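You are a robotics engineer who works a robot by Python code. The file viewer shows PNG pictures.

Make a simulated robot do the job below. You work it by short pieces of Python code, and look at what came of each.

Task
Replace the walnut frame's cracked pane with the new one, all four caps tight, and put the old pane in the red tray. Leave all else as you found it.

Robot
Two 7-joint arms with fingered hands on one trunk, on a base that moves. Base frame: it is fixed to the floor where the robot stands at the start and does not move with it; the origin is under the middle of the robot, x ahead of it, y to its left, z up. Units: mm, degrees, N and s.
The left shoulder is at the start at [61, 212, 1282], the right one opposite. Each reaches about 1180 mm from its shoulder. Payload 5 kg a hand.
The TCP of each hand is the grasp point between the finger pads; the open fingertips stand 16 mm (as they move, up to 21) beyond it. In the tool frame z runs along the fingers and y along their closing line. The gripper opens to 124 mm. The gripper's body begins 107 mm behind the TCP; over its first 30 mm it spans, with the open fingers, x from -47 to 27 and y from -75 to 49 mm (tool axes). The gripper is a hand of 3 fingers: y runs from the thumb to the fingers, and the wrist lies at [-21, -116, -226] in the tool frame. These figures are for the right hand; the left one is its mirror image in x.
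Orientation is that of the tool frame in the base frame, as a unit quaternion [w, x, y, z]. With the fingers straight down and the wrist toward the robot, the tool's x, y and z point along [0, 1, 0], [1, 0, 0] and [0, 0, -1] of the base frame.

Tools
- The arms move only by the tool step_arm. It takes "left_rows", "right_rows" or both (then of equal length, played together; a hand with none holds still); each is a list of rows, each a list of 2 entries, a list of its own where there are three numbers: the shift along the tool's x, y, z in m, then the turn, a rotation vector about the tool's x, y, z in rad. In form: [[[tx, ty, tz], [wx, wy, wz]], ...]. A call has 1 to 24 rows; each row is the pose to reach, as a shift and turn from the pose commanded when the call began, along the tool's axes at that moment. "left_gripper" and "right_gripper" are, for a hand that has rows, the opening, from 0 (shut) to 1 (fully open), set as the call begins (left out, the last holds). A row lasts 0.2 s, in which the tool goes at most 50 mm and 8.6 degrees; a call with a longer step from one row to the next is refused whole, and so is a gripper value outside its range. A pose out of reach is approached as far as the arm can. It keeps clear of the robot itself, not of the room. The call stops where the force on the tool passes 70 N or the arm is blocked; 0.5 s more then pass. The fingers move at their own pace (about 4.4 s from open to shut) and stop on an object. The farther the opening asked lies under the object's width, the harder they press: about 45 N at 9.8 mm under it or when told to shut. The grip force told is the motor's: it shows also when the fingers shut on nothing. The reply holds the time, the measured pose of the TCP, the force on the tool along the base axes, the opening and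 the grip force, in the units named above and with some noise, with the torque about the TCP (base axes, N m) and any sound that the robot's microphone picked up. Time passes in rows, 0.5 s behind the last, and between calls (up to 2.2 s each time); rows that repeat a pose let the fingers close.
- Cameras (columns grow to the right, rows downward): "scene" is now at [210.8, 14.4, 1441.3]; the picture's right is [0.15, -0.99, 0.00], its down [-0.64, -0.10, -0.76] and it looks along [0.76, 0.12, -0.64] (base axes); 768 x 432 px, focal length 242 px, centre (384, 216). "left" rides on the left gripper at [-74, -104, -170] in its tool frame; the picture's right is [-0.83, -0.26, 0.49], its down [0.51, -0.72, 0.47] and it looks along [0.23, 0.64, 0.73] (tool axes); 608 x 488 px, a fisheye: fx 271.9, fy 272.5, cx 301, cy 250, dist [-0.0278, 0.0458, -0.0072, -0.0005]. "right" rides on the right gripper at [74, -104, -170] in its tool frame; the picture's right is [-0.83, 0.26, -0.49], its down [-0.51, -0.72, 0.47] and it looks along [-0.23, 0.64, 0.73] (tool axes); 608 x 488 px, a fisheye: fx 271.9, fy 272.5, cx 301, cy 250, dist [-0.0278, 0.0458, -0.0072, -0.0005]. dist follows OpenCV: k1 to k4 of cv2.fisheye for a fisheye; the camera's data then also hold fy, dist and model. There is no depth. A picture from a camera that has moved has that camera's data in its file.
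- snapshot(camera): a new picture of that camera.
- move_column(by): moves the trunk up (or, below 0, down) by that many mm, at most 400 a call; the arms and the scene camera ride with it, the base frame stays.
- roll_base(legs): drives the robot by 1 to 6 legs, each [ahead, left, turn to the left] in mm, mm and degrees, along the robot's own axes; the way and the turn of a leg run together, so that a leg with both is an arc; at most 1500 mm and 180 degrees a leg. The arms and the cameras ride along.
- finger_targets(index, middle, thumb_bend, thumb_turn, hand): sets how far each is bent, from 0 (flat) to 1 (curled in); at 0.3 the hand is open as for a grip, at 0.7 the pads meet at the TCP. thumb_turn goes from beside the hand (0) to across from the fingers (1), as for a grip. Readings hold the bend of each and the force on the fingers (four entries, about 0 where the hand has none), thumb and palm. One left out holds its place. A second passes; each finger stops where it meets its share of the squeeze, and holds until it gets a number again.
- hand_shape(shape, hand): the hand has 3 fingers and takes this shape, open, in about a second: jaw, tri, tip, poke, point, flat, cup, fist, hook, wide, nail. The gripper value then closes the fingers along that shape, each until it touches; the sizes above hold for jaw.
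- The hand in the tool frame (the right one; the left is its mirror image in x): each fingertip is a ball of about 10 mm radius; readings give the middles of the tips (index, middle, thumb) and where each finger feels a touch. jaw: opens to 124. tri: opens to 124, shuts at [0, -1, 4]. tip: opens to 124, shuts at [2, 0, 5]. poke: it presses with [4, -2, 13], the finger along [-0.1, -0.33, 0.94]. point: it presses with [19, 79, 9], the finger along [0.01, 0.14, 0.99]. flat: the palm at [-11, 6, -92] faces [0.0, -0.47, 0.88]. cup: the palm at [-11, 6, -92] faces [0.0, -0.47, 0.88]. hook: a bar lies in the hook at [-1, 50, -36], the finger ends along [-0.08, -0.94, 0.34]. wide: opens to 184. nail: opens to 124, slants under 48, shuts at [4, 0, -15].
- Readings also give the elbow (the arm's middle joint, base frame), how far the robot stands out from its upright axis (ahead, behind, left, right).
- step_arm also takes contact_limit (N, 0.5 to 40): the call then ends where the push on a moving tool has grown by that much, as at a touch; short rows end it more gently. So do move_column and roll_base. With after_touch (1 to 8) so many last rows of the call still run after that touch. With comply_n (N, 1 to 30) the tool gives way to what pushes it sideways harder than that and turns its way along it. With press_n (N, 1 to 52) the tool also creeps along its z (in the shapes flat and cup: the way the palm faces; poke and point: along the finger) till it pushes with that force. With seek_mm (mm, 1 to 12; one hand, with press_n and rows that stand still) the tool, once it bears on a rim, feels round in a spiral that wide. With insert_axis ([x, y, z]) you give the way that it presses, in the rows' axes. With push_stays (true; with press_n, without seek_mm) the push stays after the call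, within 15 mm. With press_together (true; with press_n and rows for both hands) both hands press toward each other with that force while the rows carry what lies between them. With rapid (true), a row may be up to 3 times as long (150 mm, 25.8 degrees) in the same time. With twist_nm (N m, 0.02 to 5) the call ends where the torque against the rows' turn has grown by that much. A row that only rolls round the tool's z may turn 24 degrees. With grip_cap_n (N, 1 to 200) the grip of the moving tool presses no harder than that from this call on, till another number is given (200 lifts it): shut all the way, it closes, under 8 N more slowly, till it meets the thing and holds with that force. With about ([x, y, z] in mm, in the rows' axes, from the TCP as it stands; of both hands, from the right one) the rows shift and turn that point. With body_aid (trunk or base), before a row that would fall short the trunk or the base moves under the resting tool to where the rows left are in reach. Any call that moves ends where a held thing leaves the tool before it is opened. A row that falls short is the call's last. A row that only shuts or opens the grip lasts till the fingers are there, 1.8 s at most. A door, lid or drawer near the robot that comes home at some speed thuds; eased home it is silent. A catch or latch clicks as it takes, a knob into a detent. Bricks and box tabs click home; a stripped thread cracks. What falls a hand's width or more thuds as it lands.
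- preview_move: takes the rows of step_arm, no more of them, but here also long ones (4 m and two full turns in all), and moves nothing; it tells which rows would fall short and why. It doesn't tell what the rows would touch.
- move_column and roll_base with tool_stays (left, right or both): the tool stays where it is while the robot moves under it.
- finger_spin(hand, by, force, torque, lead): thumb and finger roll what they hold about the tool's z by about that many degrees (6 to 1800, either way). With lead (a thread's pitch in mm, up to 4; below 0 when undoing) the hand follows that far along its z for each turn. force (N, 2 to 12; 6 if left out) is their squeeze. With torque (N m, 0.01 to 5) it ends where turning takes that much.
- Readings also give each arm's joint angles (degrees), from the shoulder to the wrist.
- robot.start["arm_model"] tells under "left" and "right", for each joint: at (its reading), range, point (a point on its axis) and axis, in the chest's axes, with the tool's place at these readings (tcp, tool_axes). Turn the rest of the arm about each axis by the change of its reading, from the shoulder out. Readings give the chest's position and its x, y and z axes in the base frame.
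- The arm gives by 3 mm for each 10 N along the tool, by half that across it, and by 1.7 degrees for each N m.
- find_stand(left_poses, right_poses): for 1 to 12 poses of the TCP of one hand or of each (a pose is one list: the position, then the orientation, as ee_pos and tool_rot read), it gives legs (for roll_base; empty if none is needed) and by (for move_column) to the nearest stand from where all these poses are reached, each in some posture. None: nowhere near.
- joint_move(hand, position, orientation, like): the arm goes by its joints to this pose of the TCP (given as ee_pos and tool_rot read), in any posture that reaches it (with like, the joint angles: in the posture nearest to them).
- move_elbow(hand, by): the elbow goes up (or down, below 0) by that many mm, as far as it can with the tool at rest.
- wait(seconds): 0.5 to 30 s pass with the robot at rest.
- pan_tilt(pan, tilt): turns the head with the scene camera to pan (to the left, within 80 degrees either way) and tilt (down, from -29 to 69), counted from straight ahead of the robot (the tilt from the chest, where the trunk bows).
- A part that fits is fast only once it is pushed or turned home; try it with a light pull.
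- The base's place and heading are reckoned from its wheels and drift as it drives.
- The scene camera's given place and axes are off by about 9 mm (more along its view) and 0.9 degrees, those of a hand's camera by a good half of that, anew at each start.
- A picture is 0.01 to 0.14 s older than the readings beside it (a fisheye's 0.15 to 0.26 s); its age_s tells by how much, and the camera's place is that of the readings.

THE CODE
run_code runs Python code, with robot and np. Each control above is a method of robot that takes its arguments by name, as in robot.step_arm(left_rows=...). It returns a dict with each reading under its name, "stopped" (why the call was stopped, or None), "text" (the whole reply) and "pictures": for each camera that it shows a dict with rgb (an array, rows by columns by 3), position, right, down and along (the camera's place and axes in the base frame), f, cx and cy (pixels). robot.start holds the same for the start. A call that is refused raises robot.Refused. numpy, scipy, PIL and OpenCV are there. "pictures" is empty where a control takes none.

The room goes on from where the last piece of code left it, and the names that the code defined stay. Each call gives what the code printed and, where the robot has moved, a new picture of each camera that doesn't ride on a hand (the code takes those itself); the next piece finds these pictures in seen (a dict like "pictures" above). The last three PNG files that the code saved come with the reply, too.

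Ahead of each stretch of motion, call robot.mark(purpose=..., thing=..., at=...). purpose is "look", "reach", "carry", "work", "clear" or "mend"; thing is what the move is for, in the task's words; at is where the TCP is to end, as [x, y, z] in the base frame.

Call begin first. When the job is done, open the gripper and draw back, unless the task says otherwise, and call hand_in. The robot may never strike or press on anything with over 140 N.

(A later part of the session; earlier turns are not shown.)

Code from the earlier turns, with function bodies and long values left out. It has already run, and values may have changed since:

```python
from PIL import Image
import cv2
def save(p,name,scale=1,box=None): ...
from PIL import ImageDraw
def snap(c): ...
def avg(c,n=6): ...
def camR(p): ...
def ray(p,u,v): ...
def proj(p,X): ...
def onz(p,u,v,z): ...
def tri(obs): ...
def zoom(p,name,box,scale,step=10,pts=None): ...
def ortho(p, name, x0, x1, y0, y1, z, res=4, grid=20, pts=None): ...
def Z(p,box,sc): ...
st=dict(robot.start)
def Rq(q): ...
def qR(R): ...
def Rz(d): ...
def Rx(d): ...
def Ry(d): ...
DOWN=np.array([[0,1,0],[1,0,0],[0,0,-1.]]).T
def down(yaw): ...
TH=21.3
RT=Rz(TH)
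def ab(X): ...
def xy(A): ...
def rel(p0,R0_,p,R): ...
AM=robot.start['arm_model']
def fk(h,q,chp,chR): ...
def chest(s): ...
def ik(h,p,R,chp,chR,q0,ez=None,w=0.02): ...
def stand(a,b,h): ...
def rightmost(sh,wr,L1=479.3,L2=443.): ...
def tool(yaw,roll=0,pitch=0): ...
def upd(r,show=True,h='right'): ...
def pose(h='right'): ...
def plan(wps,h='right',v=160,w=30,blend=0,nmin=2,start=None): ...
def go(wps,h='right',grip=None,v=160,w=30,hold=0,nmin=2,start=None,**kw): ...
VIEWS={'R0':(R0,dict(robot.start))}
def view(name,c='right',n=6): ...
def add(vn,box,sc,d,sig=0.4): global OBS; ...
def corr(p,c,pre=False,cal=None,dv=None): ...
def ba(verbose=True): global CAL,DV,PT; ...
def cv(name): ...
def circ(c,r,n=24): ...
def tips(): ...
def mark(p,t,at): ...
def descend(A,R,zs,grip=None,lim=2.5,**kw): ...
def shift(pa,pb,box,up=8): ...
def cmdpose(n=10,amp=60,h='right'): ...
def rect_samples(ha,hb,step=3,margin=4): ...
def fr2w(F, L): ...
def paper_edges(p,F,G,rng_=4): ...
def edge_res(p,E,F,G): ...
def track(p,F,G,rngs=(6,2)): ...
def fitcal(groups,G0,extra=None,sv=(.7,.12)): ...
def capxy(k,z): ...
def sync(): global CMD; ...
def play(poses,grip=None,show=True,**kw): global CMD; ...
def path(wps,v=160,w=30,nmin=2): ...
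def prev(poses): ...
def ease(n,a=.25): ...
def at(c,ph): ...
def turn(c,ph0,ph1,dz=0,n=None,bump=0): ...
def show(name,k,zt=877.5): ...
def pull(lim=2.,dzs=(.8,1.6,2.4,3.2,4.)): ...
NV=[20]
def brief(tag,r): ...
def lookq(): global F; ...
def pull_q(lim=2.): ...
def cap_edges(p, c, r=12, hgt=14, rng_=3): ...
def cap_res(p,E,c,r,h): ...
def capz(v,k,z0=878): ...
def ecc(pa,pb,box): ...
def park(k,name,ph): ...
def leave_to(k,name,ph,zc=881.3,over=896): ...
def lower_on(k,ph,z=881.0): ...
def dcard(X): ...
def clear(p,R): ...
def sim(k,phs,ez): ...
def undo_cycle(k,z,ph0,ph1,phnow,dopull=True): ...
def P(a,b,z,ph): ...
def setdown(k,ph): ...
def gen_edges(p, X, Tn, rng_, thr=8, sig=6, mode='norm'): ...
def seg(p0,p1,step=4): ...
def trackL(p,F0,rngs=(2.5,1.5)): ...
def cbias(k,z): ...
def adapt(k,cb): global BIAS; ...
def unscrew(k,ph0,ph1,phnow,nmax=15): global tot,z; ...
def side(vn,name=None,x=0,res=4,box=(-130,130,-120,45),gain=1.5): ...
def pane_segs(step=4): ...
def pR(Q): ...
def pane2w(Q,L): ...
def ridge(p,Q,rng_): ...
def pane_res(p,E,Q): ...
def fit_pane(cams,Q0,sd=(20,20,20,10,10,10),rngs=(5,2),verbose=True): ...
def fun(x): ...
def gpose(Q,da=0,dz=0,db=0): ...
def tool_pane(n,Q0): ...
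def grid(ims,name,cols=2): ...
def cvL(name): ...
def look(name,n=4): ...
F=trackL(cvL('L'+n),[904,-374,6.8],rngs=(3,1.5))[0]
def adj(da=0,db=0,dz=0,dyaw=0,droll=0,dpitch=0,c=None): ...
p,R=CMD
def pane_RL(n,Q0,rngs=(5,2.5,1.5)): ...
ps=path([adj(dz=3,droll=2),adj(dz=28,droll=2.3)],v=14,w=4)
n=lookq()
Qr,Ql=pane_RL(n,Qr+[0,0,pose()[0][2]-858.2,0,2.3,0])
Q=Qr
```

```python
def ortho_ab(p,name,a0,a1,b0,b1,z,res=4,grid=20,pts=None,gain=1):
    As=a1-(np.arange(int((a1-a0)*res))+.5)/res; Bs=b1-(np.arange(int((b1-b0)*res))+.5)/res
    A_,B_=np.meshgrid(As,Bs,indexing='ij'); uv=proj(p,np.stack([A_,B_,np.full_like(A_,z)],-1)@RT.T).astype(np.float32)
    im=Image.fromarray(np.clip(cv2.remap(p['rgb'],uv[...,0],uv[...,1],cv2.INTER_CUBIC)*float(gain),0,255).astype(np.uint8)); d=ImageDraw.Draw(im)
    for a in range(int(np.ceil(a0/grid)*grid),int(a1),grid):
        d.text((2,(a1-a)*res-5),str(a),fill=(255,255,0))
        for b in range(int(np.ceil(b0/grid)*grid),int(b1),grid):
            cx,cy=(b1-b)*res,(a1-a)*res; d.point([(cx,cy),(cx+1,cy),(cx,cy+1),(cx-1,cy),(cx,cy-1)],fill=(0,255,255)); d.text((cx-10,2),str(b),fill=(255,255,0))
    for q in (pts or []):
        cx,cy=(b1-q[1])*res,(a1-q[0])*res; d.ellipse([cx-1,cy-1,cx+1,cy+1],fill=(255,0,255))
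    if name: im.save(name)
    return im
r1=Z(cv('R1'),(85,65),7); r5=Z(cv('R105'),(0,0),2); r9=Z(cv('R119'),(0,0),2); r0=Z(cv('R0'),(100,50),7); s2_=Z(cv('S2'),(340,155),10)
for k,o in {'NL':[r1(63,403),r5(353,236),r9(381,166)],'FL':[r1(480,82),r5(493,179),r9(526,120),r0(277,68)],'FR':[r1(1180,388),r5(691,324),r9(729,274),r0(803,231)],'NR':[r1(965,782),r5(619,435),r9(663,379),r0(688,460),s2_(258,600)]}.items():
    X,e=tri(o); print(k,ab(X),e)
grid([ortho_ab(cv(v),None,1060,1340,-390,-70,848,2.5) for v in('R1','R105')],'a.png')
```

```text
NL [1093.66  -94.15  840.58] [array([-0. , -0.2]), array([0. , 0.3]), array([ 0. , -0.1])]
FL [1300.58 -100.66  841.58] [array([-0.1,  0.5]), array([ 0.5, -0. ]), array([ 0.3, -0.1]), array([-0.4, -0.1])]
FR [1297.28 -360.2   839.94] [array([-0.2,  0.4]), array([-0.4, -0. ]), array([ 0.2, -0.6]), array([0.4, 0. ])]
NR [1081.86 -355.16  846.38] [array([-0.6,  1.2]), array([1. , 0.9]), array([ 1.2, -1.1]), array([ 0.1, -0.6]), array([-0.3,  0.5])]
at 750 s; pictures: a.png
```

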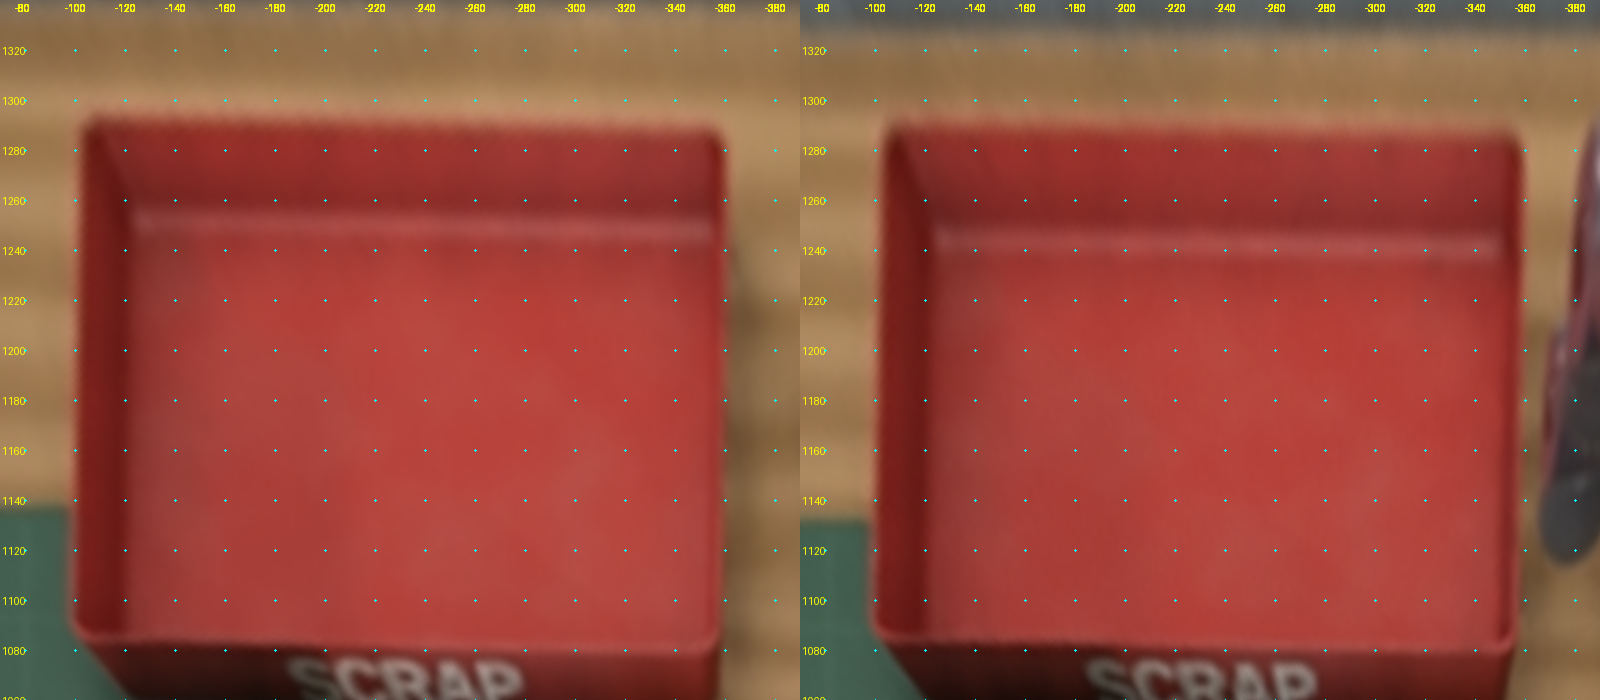

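```python
def hold_tf(Qp):
    t,R=pose(); return R.T@(xy(Qp[:3])-t),R.T@pR(Qp)
HT=hold_tf(np.array([906.96,-378.05,891.2,6.9,1.1,-1.2]))
def hp(a,b,z,yaw,roll=0,pitch=0):
    R=pR([a,b,z,yaw,roll,pitch])@HT[1].T; return (xy([a,b,z])-R@HT[0],R)
def armcheck(ps,every=2):
    q=np.array(st['right_joint angles'])
    for i,(p,R) in enumerate(ps):
        q,e,o=ik('right',p,R,*chest(st),q,w=0.05)
        if i%every==0 or i==len(ps)-1: print(ab(p).round(),q.round(),round(e,1),'el',ab(o[3]).round(),'fore',round(min(dcard(o[3]+(o[5]-o[3])*s) for s in np.linspace(0,1,15))),min(clear(p,R).items(),key=lambda x:x[1]))
ps=path([hp(940,-378,905,6),hp(1100,-372,908,4),hp(1180,-325,902,2),hp(1189,-243,880,0.5)],v=135)
print(len(ps),prev(ps)); armcheck(ps+[hp(1189,-243,838,.5)])
```

```text
19 every row is in reach
[ 899. -377.  887.] [  53.  102.  -61.  126. -132.   35. -125.] 0.0 el [ 486. -619. 1349.] fore 263 ('body', 176)
[ 920. -377.  897.] [  54.  100.  -58.  125. -128.   39. -128.] 0.0 el [ 495. -619. 1336.] fore 250 ('cam', 163)
[ 963. -376.  900.] [  55.   95.  -55.  120. -124.   44. -133.] 0.0 el [ 519. -618. 1300.] fore 227 ('cam', 134)
[1017. -375.  902.] [  58.   88.  -52.  113. -121.   49. -139.] 0.0 el [ 551. -611. 1255.] fore 207 ('cam', 108)
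[1070. -372.  902.] [  62.   81.  -51.  106. -120.   54. -144.] 0.0 el [ 587. -596. 1213.] fore 198 ('camback', 92)
[1122. -362.  901.] [  66.   73.  -50.   99. -121.   58. -147.] 0.0 el [ 628. -573. 1177.] fore 195 ('camback', 94)
[1167. -330.  897.] [  70.   66.  -51.   93. -125.   62. -147.] 0.0 el [ 671. -541. 1147.] fore 181 ('camback', 106)
[1177. -289.  888.] [  71.   62.  -52.   93. -128.   64. -143.] 0.0 el [ 692. -521. 1130.] fore 149 ('camback', 106)
[1179. -253.  878.] [  71.   59.  -53.   94. -132.   66. -139.] 0.0 el [ 706. -505. 1117.] fore 120 ('camback', 108)
[1179. -241.  874.] [  71.   58.  -53.   94. -133.   67. -138.] 0.0 el [ 711. -499. 1112.] fore 109 ('camback', 108)
[1179. -241.  832.] [  69.   57.  -54.   92. -135.   63. -138.] 0.0 el [ 709. -493. 1097.] fore 106 ('camback', 122)
at 750 s; pictures: scene
```

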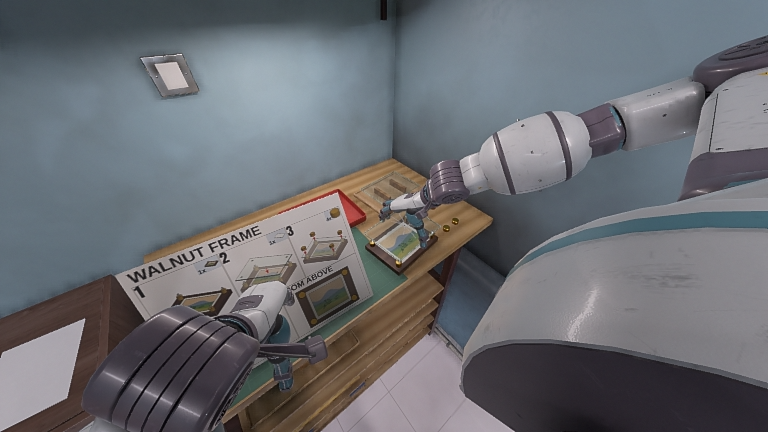

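```python
mark('carry','cracked pane',hp(1189,-243,838,2)[0])
ps=path([hp(940,-378,905,6),hp(1100,-372,908,4),hp(1175,-335,902,3),hp(1188,-285,888,2.5)],v=135)
r=play(ps)
n=lookq(); save(VIEWS['R'+n][0],'r.png',2); save(VIEWS['L'+n][0],'l.png',2)
ps=path([hp(1189,-243,872,2)],v=60); print(prev(ps)); armcheck(ps+[hp(1189,-243,838,2)])
```

```text
stopped: None | t 753.2 | ab [1179.1 -283.8  882.2] ypr [23.1 -1.5  4. ] F [0.1, 0.2, -1.0] T [0.0, 0.04, 0.0] w 158.9 g 22.4 ff [12.5, 4.5, 0.0, 0.0, 16.9, 0.1]
   tips [[9.5, 90.6, -10.5], [-14.9, 90.0, -7.5], [-0.4, -74.5, -1.3]] q [69.9, 61.2, -50.9, 92.9, -129.1, 63.6, -144.2] elbow [ 693. -519. 1125.]
   extra {'right_touch': [[8.4, 83.2, -15.9], [-16.0, 84.3, -12.1], [0.0, -66.2, -4.3]], "right joints allow a turn about the tool's z of": [320.0, -20.0]}
120 frame R [ 903.18 -373.61    6.9 ] 0 9  L [ 903.18 -373.61    6.9 ] 183 0.17
every row is in reach
[1178. -279.  880.] [  70.   61.  -51.   93. -129.   64. -144.] 0.0 el [ 695. -514. 1121.] fore 141 ('camback', 106)
[1179. -256.  872.] [  70.   59.  -52.   93. -131.   65. -142.] 0.0 el [ 703. -504. 1112.] fore 122 ('camback', 107)
[1179. -241.  866.] [  70.   57.  -52.   93. -133.   66. -140.] 0.0 el [ 708. -497. 1106.] fore 110 ('camback', 107)
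[1179. -241.  832.] [  68.   57.  -53.   91. -134.   63. -140.] 0.0 el [ 706. -492. 1094.] fore 108 ('camback', 120)
at 753 s; pictures: scene, r.png, l.png
```

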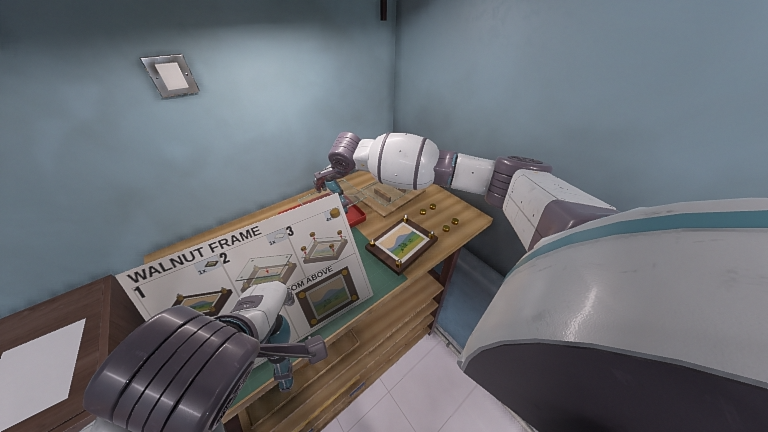

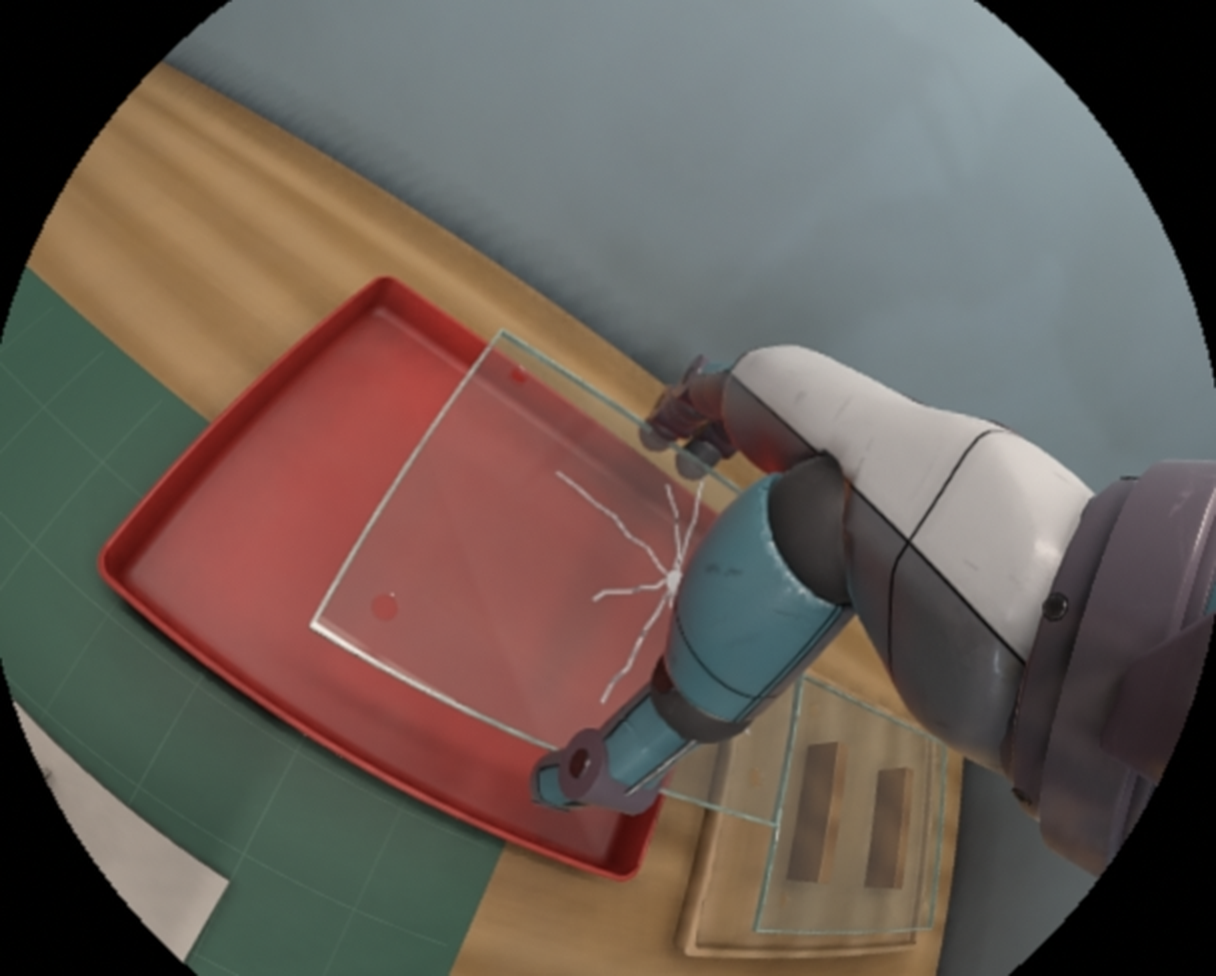

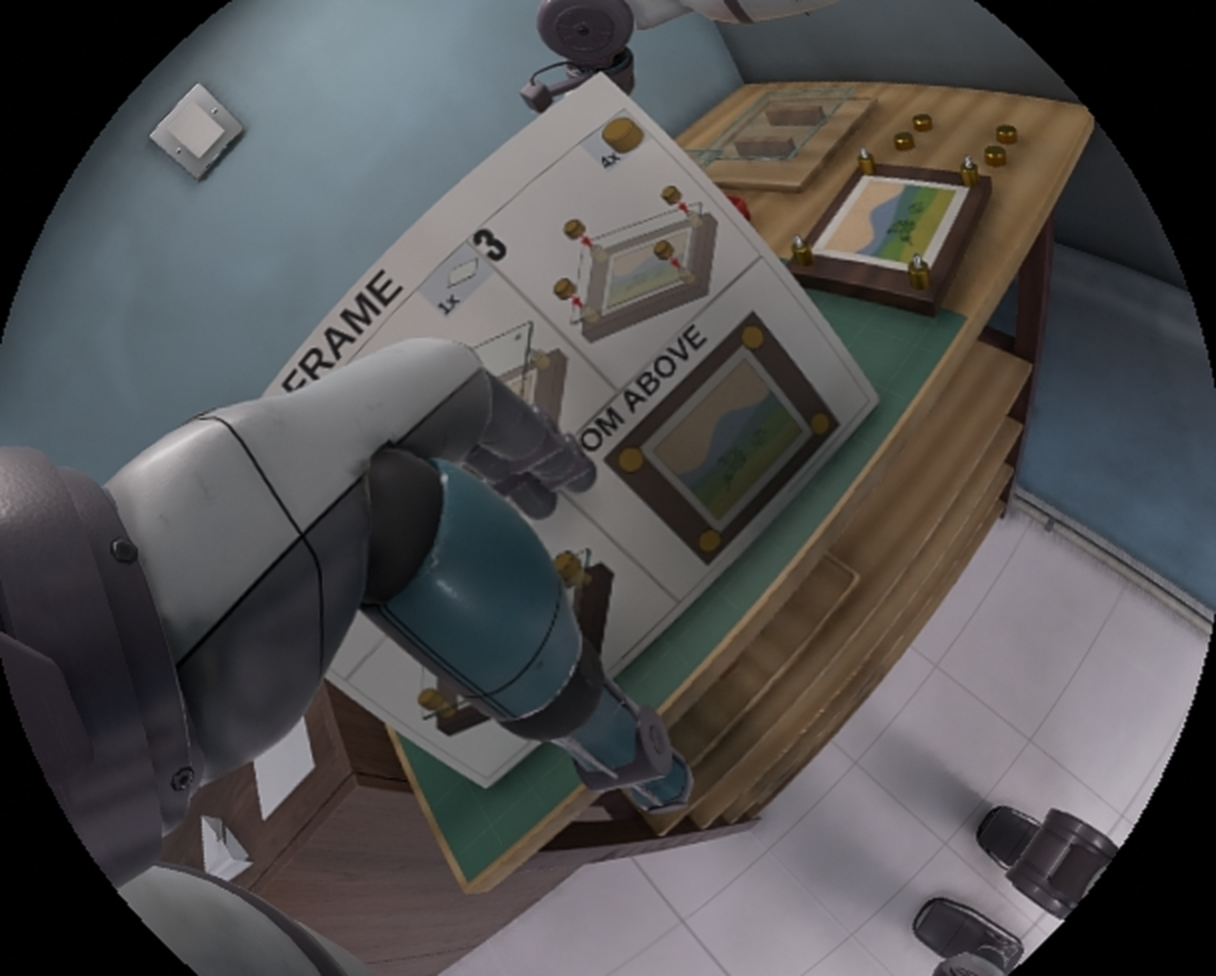

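```python
p=cv('R120'); rr=Z(p,(0,0),2)
for k,o in {'NL':[r1(63,403),r5(353,236),rr(98,563)],'FL':[r1(480,82),r5(493,179),rr(386,275)],'NR':[r1(965,782),r5(619,435),rr(634,880)]}.items():
    X,e=tri(o); print(k,ab(X),e)
Qr=fit_pane([p],[1188,-285,888,2.5,0,0])[0]; print(Qr)
ortho_ab(p,'a.png',1060,1340,-390,-70,846,3.5)
ortho_ab(p,'b.png',1100,1280,-300,-170,Qr[2],6,10,pts=[ab(pane2w(Qr,[sa*57,82,0])) for sa in(-1,1)])
Qn=fit_pane([p],[1153.5,-532.5,853,5,0,0],sd=(20,20,2,10,.1,.1))[0]; print('new',Qn)
for v in ('R7','R69','R86','R1'): print(v,fit_pane([cv(v)],[1153.5,-532.5,853,5,0,0],sd=(20,20,2,10,.1,.1))[0])
```

```text
NL [1084.41 -101.19  848.99] [array([-0.1,  0. ]), array([0.3, 0.1]), array([-0.3, -0.2])]
FL [1288.91 -105.08  848.01] [array([-0.5,  0.5]), array([ 0.4, -0.3]), array([ 0.5, -0.1])]
NR [1079.01 -354.15  850.6 ] [array([-0.9,  0.3]), array([ 1.3, -0. ]), array([-0.3, -0.2])]
    edges [(1, -0.16), (30, 0.02), (18, -0.02), (22, -0.0)] mad 0.1
[1188.16 -286.3   890.26    2.66   -0.72   -0.53]
    edges [(37, -0.07), (48, -0.02), (37, -0.07), (48, 0.02)] mad 0.08
new [1151.39 -532.07  851.46    4.7     0.05   -0.01]
    edges [(20, 0.0), (34, -0.09), (37, 0.0), (49, -0.01)] mad 0.05
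R7 [1154.07 -532.39  851.25    4.81   -0.01    0.02]
    edges [(0, None), (0, None), (0, None), (0, None)] mad None
R69 [1153.5 -532.5  853.     5.     0.     0. ]
    edges [(36, 0.07), (50, -0.1), (36, 0.09), (49, -0.1)] mad 0.1
R86 [1154.13 -530.77  851.16    4.82   -0.01    0.13]
    edges [(9, -0.11), (10, -0.12), (8, -0.11), (32, 0.0)] mad 0.11
R1 [1155.83 -531.94  851.37    4.78    0.01    0.01]
at 753 s; pictures: a.png, b.png
```

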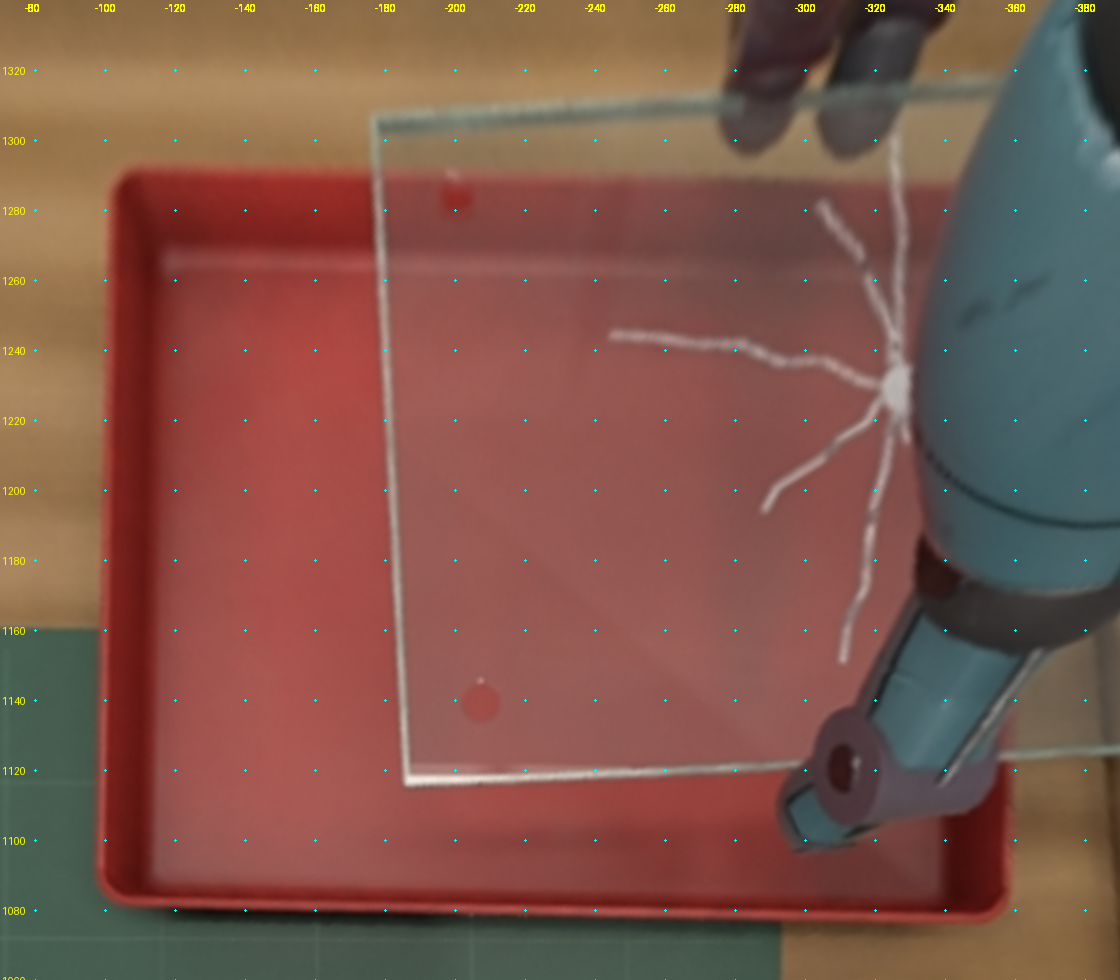

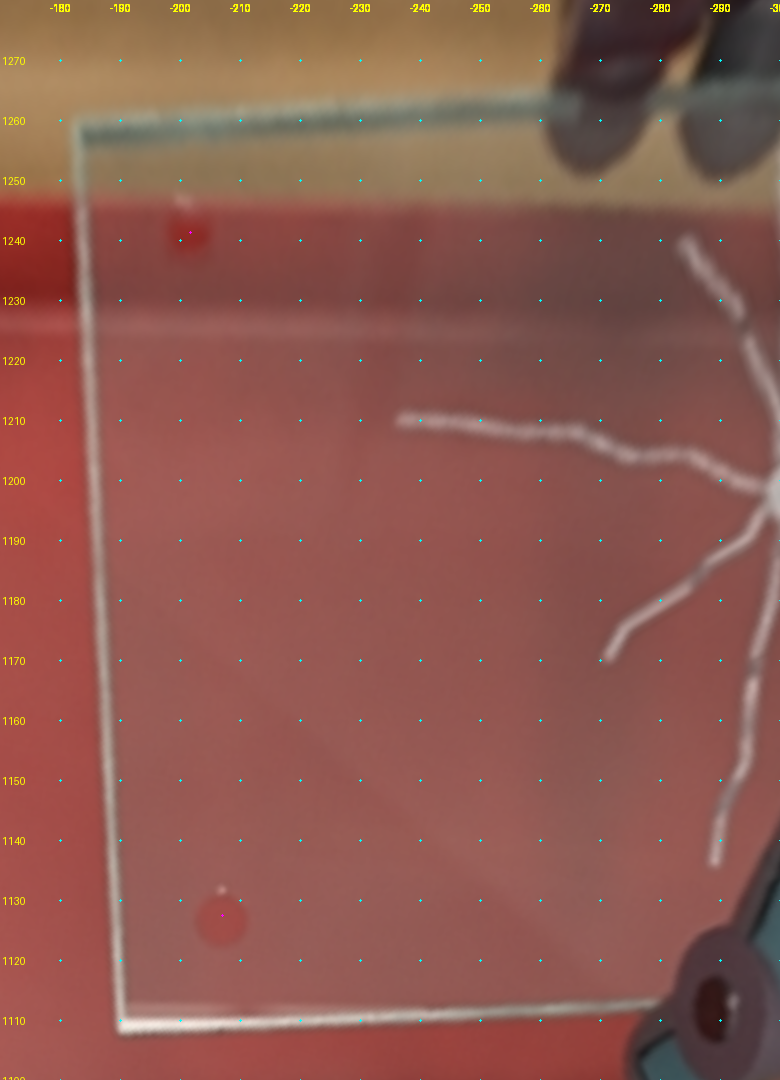

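```python
r=play(path([hp(1185,-247,875,1.2,.5),hp(1185,-243,858,1,.5)],v=60),show=False); brief('in',r)
r=play([hp(1185,-243,z,1,.5) for z in (854,850,846,843,841,839.5,838,836.5,835,833.5,832,830.5,829)],contact_limit=2.5)
n=lookq(); save(VIEWS['R'+n][0],'r.png',2)
```

```text
in - | [1175.5 -242.   852.9] ph 0.0 [-0.8  4.2] F [0.0, 0.3, -1.8] Tz 0.0 w 158.8 ff [12.2, 3.9, 16.0] tz [-16.3, -12.7, -4.1] el [ 705. -501. 1102.] 
stopped: stopped in row 10 (right hand): the force on the tool changed by as much as was asked; the commanded pose now lies on the row's line, as far along as the tool got | t 757.3 | ab [1176.8 -241.2  832.9] ypr [21.3 -0.8  3.9] F [-0.7, 0.0, 0.4] T [0.01, -0.11, 0.02] w 158.8 g 21.6 ff [12.8, 5.6, 0.1, 0.0, 16.8, 0.0]
   tips [[7.7, 90.1, -9.7], [-15.3, 90.3, -8.8], [0.2, -74.0, -2.0]] q [67.7, 57.1, -52.7, 92.3, -135.1, 62.6, -137.7] elbow [ 702. -494. 1097.]
   extra {'right_touch': [[9.4, 83.5, -16.1], [-13.5, 85.3, -11.2], [-0.3, -65.6, -5.8]], "right joints allow a turn about the tool's z of": [320.0, -20.0], 'stopped in row 10 (right hand)': "the force on the tool changed by as much as was asked; the commanded pose now lies on the row's line, as far along as the tool got"}
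121 frame R [ 903.08 -373.35    6.83] 0 9  L [ 903.08 -373.35    6.83] 183 0.19
at 757 s; pictures: scene, r.png
```

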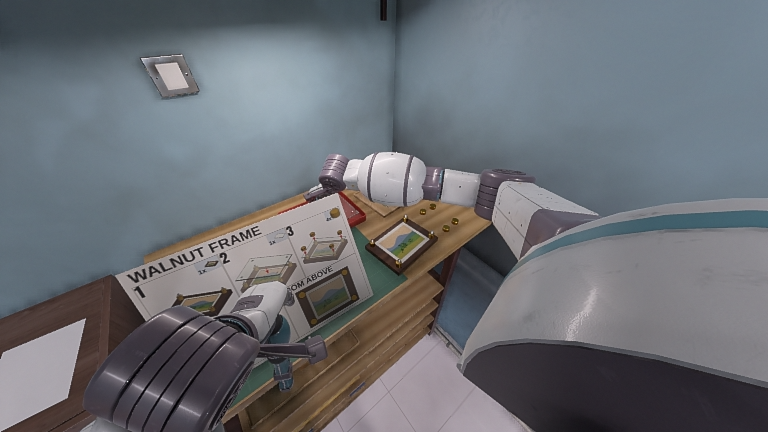

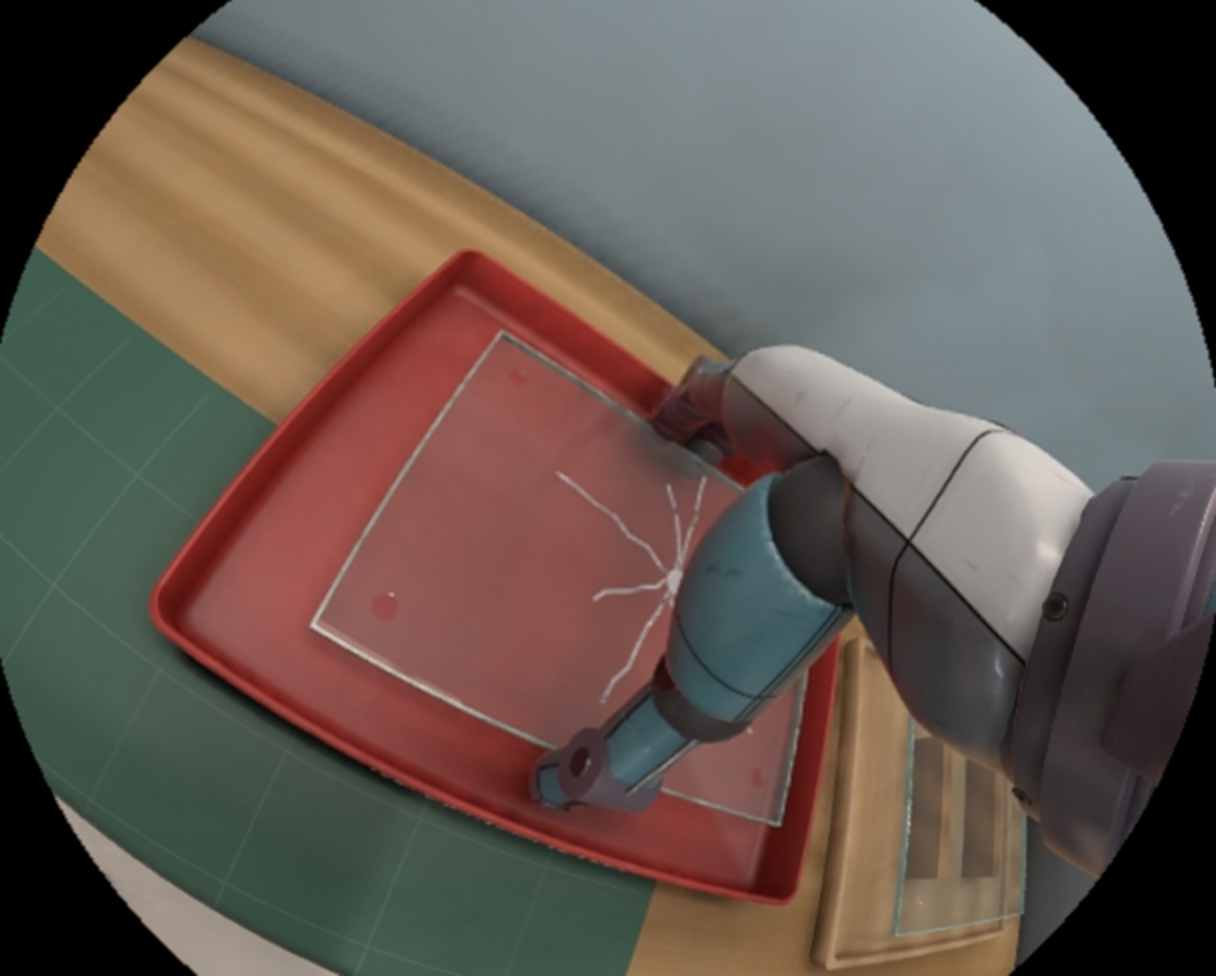

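```python
p,R=CMD
mark('clear','cracked pane',p+[0,0,50])
r=play([(p+[0,0,.5],R)]*4,grip=166/184)
n=lookq(); save(VIEWS['R'+n][0],'r.png',2)
print(fit_pane([cv('R'+n)],[1186,-243,825,1,0,0])[0])
```

```text
stopped: None | t 759.1 | ab [1175.8 -240.6  833.8] ypr [21.2 -0.9  4. ] F [-0.7, -0.1, 1.0] T [0.02, -0.12, -0.01] w 163.3 g 0.0 ff [0.0, 0.9, 0.0, 0.0, 0.0, 0.1]
   tips [[8.6, 90.8, -11.4], [-15.9, 94.8, -12.2], [0.2, -77.9, -3.6]] q [67.8, 57.1, -52.7, 92.3, -135.0, 62.7, -137.8] elbow [ 702. -494. 1097.]
   extra {'left_mean force': [0.1, 0.18, -0.02], 'right_mean force': [-0.63, 0.04, 0.43], 'right_touch': [None, [-14.0, 109.2, -24.2], None], "right joints allow a turn about the tool's z of": [320.0, -20.0]}
122 frame R [ 903.22 -373.31    6.9 ] 0 9  L [ 903.22 -373.31    6.9 ] 182 0.19
    edges [(0, None), (12, -0.0), (10, 0.01), (3, 0.02)] mad 0.04
[1184.06 -243.23  824.21    0.4    -0.6     0.26]
at 759 s; pictures: scene, r.png
```

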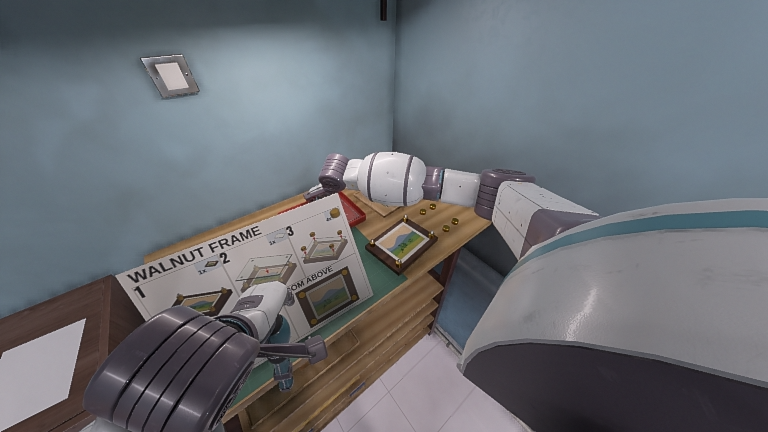

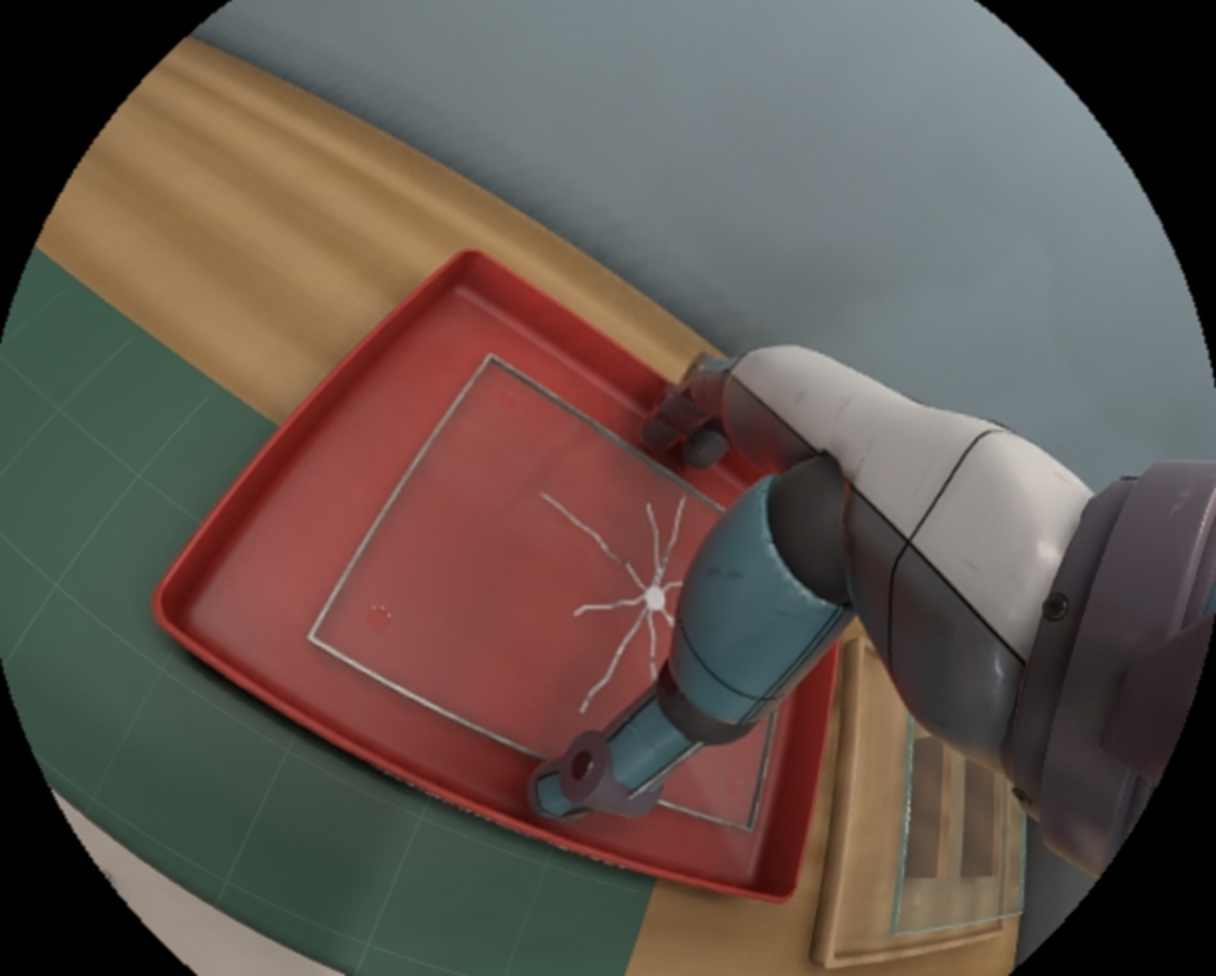

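```python
Qn=np.array([1153.5,-531.7,851.8,4.8,0,0]); PC=np.array([-2.,8,-8.]); RG=Rz(-.8)@Rx(-2.5)@Ry(3.8)@DOWN
p,R=CMD; ea=RT[:,0]
ps=path([(p-ea*2+[0,0,6],R),(p-ea*2+[0,0,45],R),gpose([1165,-380,895,2,0,0]),gpose(Qn,0,38,12),gpose(Qn,0,22)],v=130)
print(len(ps),prev(ps+[gpose(Qn)])); armcheck(ps+[gpose(Qn)],3)
for extra in (2,4,6): print(extra,prev(ps+[gpose(Qn+[0,0,0,extra,0,0])]))
```

```text
18 every row is in reach
[1175. -241.  836.] [  68.   57.  -53.   92. -135.   63. -138.] 0.0 el [ 703. -496. 1096.] fore 105 ('camback', 115)
[1174. -241.  878.] [  70.   58.  -52.   95. -133.   67. -139.] 0.0 el [ 705. -502. 1111.] fore 109 ('camback', 100)
[1166. -301.  886.] [  69.   64.  -51.   94. -129.   63. -143.] 0.0 el [ 678. -530. 1132.] fore 151 ('camback', 94)
[1155. -393.  887.] [  66.   70.  -50.   91. -122.   57. -151.] 0.0 el [ 641. -561. 1162.] fore 224 ('camback', 132)
[1146. -475.  886.] [  64.   75.  -49.   86. -113.   51. -163.] 0.0 el [ 617. -578. 1183.] fore 301 ('camback', 202)
[1144. -524.  878.] [  63.   76.  -49.   80. -107.   48. -172.] 0.0 el [ 610. -582. 1187.] fore 347 ('camback', 251)
[1145. -531.  844.] [  70.   76.  -61.   78. -104.   42. -172.] 0.0 el [ 619. -580. 1194.] fore 351 ('camback', 261)
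2 every row is in reach
4 right hand would fall short: row 19 (row 19: joint 7 at its end (1 is at the shoulder); short by 18.0 mm and 3.0 degrees; another posture of the arm reaches the last pose; with body_aid the robot looks for a place from which the rows are in reach)
6 right hand would fall short: row 19 (row 19: joint 7 at its end (1 is at the shoulder); short by 19.0 mm and 5.0 degrees; another posture of the arm reaches the last pose; with body_aid the robot looks for a place from which the rows are in reach)
at 759 s; pictures: scene
```

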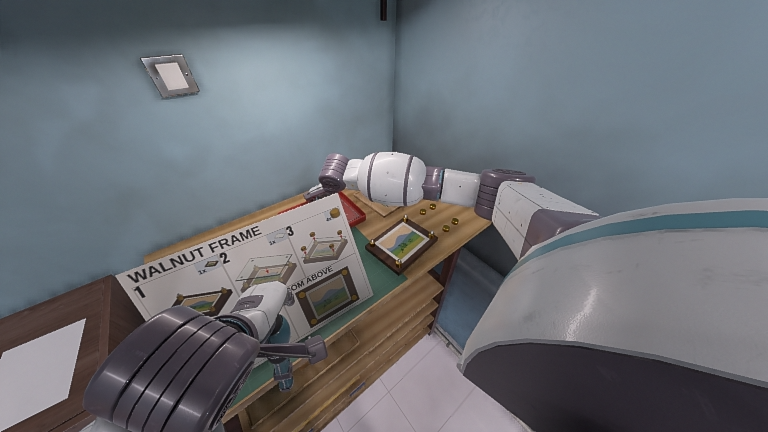

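```python
def bestj7(p,R):
    q=np.array([70,76,-61,78,-104,42,-165.]); out=[]
    rg=AM['right']['range'][6]; AM['right']['range'][6]=[-200,200]
    for ez in (1120,1160,1200,1240,1280):
        q,e,o=ik('right',p,R,*chest(st),q,ez=ez,w=.002); out.append(round(q[6],1))
    AM['right']['range'][6]=rg; return out
for roll in (-2.5,-4,-5.5,-7):
    for pitch in (2,3.8):
        RG=Rz(-.5)@Rx(roll)@Ry(pitch)@DOWN; print(roll,pitch,bestj7(*gpose(Qn)),bestj7(*gpose(Qn,0,25)))
```

```text
-2.5 2 [np.float64(-176.8), np.float64(-173.9), np.float64(-171.5), np.float64(-169.6), np.float64(-168.5)] [np.float64(-177.1), np.float64(-174.2), np.float64(-171.9), np.float64(-170.0), np.float64(-168.8)]
-2.5 3.8 [np.float64(-177.3), np.float64(-174.5), np.float64(-172.3), np.float64(-170.6), np.float64(-169.9)] [np.float64(-177.5), np.float64(-174.8), np.float64(-172.6), np.float64(-170.9), np.float64(-170.0)]
-4 2 [np.float64(-175.7), np.float64(-172.5), np.float64(-169.7), np.float64(-167.3), np.float64(-165.4)] [np.float64(-176.1), np.float64(-173.0), np.float64(-170.3), np.float64(-168.0), np.float64(-166.3)]
-4 3.8 [np.float64(-176.2), np.float64(-173.2), np.float64(-170.6), np.float64(-168.4), np.float64(-167.0)] [np.float64(-176.6), np.float64(-173.6), np.float64(-171.1), np.float64(-169.0), np.float64(-167.6)]
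-5.5 2 [np.float64(-174.6), np.float64(-171.2), np.float64(-168.0), np.float64(-165.1), np.float64(-162.5)] [np.float64(-175.2), np.float64(-171.8), np.float64(-168.9), np.float64(-166.2), np.float64(-163.8)]
-5.5 3.8 [np.float64(-175.1), np.float64(-171.8), np.float64(-168.9), np.float64(-166.3), np.float64(-164.3)] [np.float64(-175.7), np.float64(-172.5), np.float64(-169.7), np.float64(-167.2), np.float64(-165.3)]
-7 2 [np.float64(-173.5), np.float64(-169.8), np.float64(-166.3), np.float64(-163.0), np.float64(-159.8)] [np.float64(-174.2), np.float64(-170.7), np.float64(-167.4), np.float64(-164.4), np.float64(-161.5)]
-7 3.8 [np.float64(-174.1), np.float64(-170.5), np.float64(-167.3), np.float64(-164.3), np.float64(-161.7)] [np.float64(-174.7), np.float64(-171.3), np.float64(-168.2), np.float64(-165.5), np.float64(-163.0)]
at 759 s; pictures: none, as the robot has not moved
```

```python
RG=Rz(-.5)@Rx(-4)@Ry(3.5)@DOWN
mark('reach','new pane',gpose(Qn)[0])
p,R=CMD
ps=path([(p-ea*2+[0,0,6],R),(p-ea*2+[0,0,45],R),gpose([1165,-380,895,2,0,0]),gpose(Qn,0,38,12),gpose(Qn,0,24)],v=110)
print(len(ps),prev(ps)); r=play(ps)
def lookR():
    NV[0]+=1; n=str(NV[0]); view('R'+n,n=6); return n
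n=lookR(); Q=tool_pane(n,Qn); save(VIEWS['R'+n][0],'r.png',2)
```

```text
21 every row is in reach
stopped: None | t 763.6 | ab [1144.3 -532.2  867. ] ypr [25.5 -3.9  3.5] F [-0.5, -0.4, 0.7] T [0.03, -0.01, 0.03] w 166.5 g 0.0 ff [0.0, 0.0, 0.0, 0.1, 0.0, 0.0]
   tips [[8.9, 91.8, -11.1], [-15.2, 93.2, -9.0], [-0.3, -95.6, -10.2]] q [62.5, 75.7, -48.8, 79.9, -108.1, 46.9, -171.6] elbow [ 610. -580. 1185.]
   extra {"right joints allow a turn about the tool's z of": [170.0, 0.0]}
    edges [(35, 0.01), (38, 0.0), (10, 0.03), (31, -0.01)] mad 0.01
pane [1153.13 -532.22  850.37    4.84    0.15    0.38] centre in tool [ 0.49  9.78 16.06] tips in pane frame [array([83.5,  9. , 22. ]), array([ 84.5, -15.2,  21.5]), array([-103.8,    2.7,   32. ])]
at 764 s; pictures: scene, r.png
```

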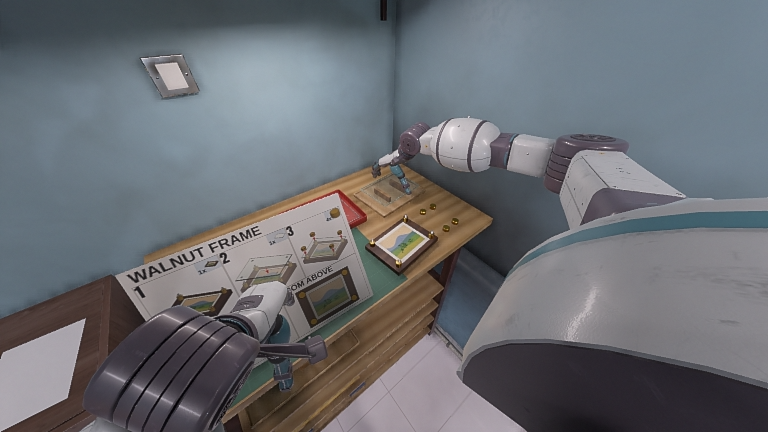

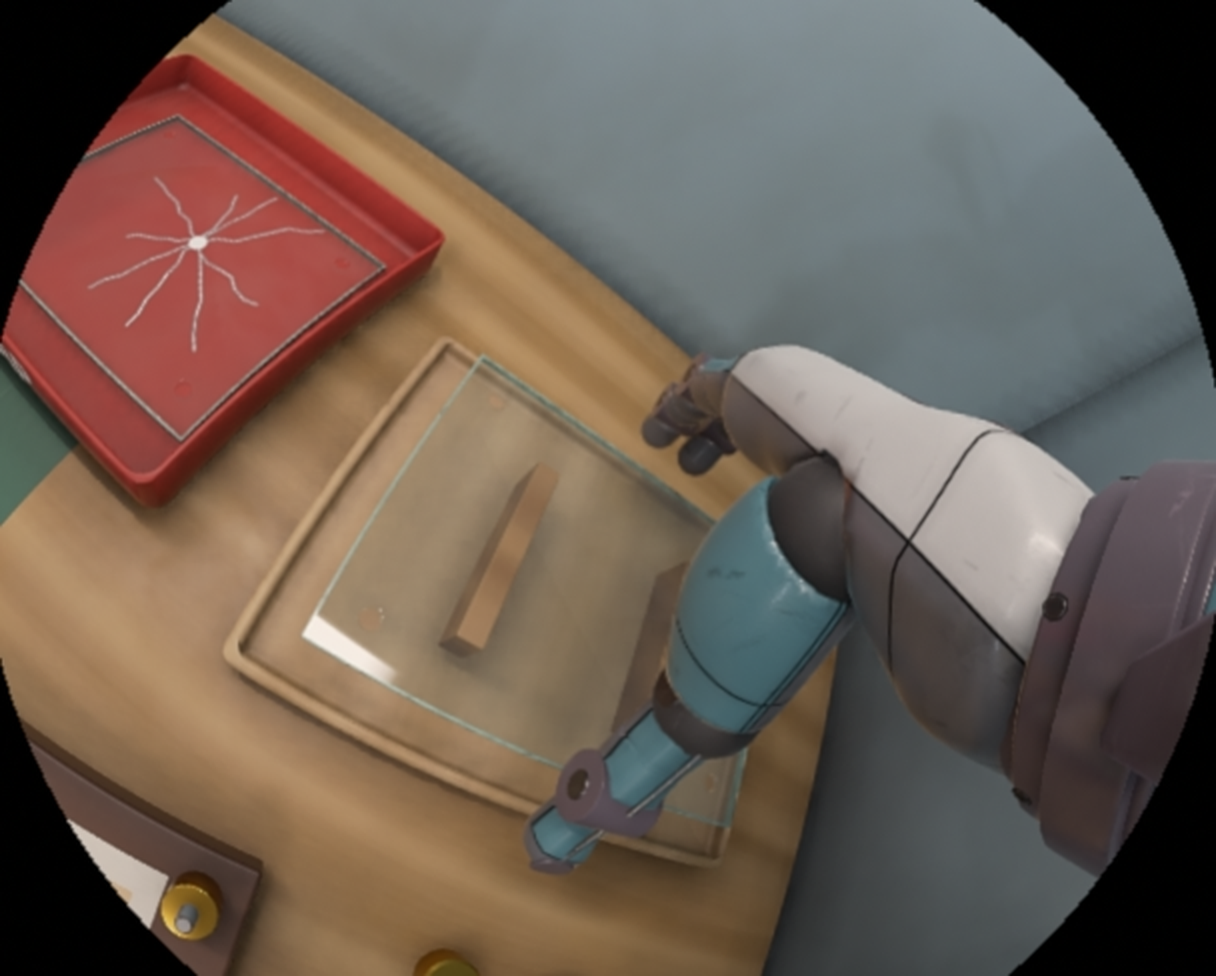

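```python
Qn=np.array([1153.1,-532.,851.2,4.84,0,0]); PC=np.array([-2.,5,-10.5]); RG=Rz(-.3)@Rx(-3.7)@Ry(1)@DOWN
ps=path([gpose(Qn,0,18),gpose(Qn)],v=24,w=10); print(prev(ps))
r=play(ps,contact_limit=3)
n=lookR(); Q=tool_pane(n,Qn)
if not r['stopped']:
    r=play([CMD]*10,grip=0,grip_cap_n=16); print(st['right_bend'])
    n=lookR(); Q=tool_pane(n,Q)
save(VIEWS['R'+n][0],'r.png',2); view('L'+n,'left'); zoom(cvL('L'+n),'l.png',(330,0,450,100),10,pts=tips())
```

```text
every row is in reach
stopped: None | t 765.5 | ab [1147.3 -531.2  840.7] ypr [25.9 -3.8  0.9] F [0.2, -0.7, -0.1] T [0.0, 0.03, -0.02] w 166.5 g 0.1 ff [0.0, 0.0, 0.0, 0.0, 0.0, 0.0]
   tips [[8.9, 91.8, -11.1], [-15.2, 93.2, -9.0], [-0.3, -95.6, -10.2]] q [60.0, 75.2, -49.2, 79.1, -108.8, 41.3, -171.4] elbow [ 608. -581. 1176.]
   extra {"right joints allow a turn about the tool's z of": [170.0, 0.0]}
    edges [(37, 0.0), (34, -0.0), (16, -0.01), (39, -0.01)] mad 0.01
pane [1152.51 -530.83  851.82    4.86    0.05    0.19] centre in tool [ -0.74   5.06 -11.17] tips in pane frame [array([86.8,  9.1, -1.7]), array([ 88. , -15.1,  -2.2]), array([-100.7,    1. ,    0.2])]
stopped: None | t 768.9 | ab [1145.9 -532.2  840.8] ypr [25.5 -3.8  0.7] F [-1.0, -0.1, 2.0] T [0.07, -0.13, 0.02] w 145.4 g 15.9 ff [11.8, 7.7, 0.0, 0.0, 20.2, 0.0]
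   tips [[9.7, 83.3, -4.3], [-15.7, 78.8, 0.4], [0.0, -82.8, -5.2]] q [59.8, 75.4, -49.2, 79.3, -108.8, 40.9, -171.2] elbow [ 605. -582. 1177.]
   extra {'left_mean force': [0.09, 0.06, 0.2], 'right_mean force': [-0.06, -0.04, 1.18], 'right_touch': [[10.0, 76.1, -16.5], [-16.5, 75.1, -10.2], [-0.6, -74.4, -15.9]], "right joints allow a turn about the tool's z of": [170.0, 0.0]}
[0.25, 0.27, 0.0, 1.0]
    edges [(37, -0.02), (27, 0.01), (22, 0.02), (40, -0.0)] mad 0.07
pane [1149.29 -531.69  852.9     4.03    0.12    1.58] centre in tool [ -0.57   3.32 -12.13] tips in pane frame [array([80.1,  9.9, -7.3]), array([ 75.7, -15.7, -10.3]), array([-86. ,  -0.2,  -8.3])]
at 769 s; pictures: scene, r.png, l.png
```

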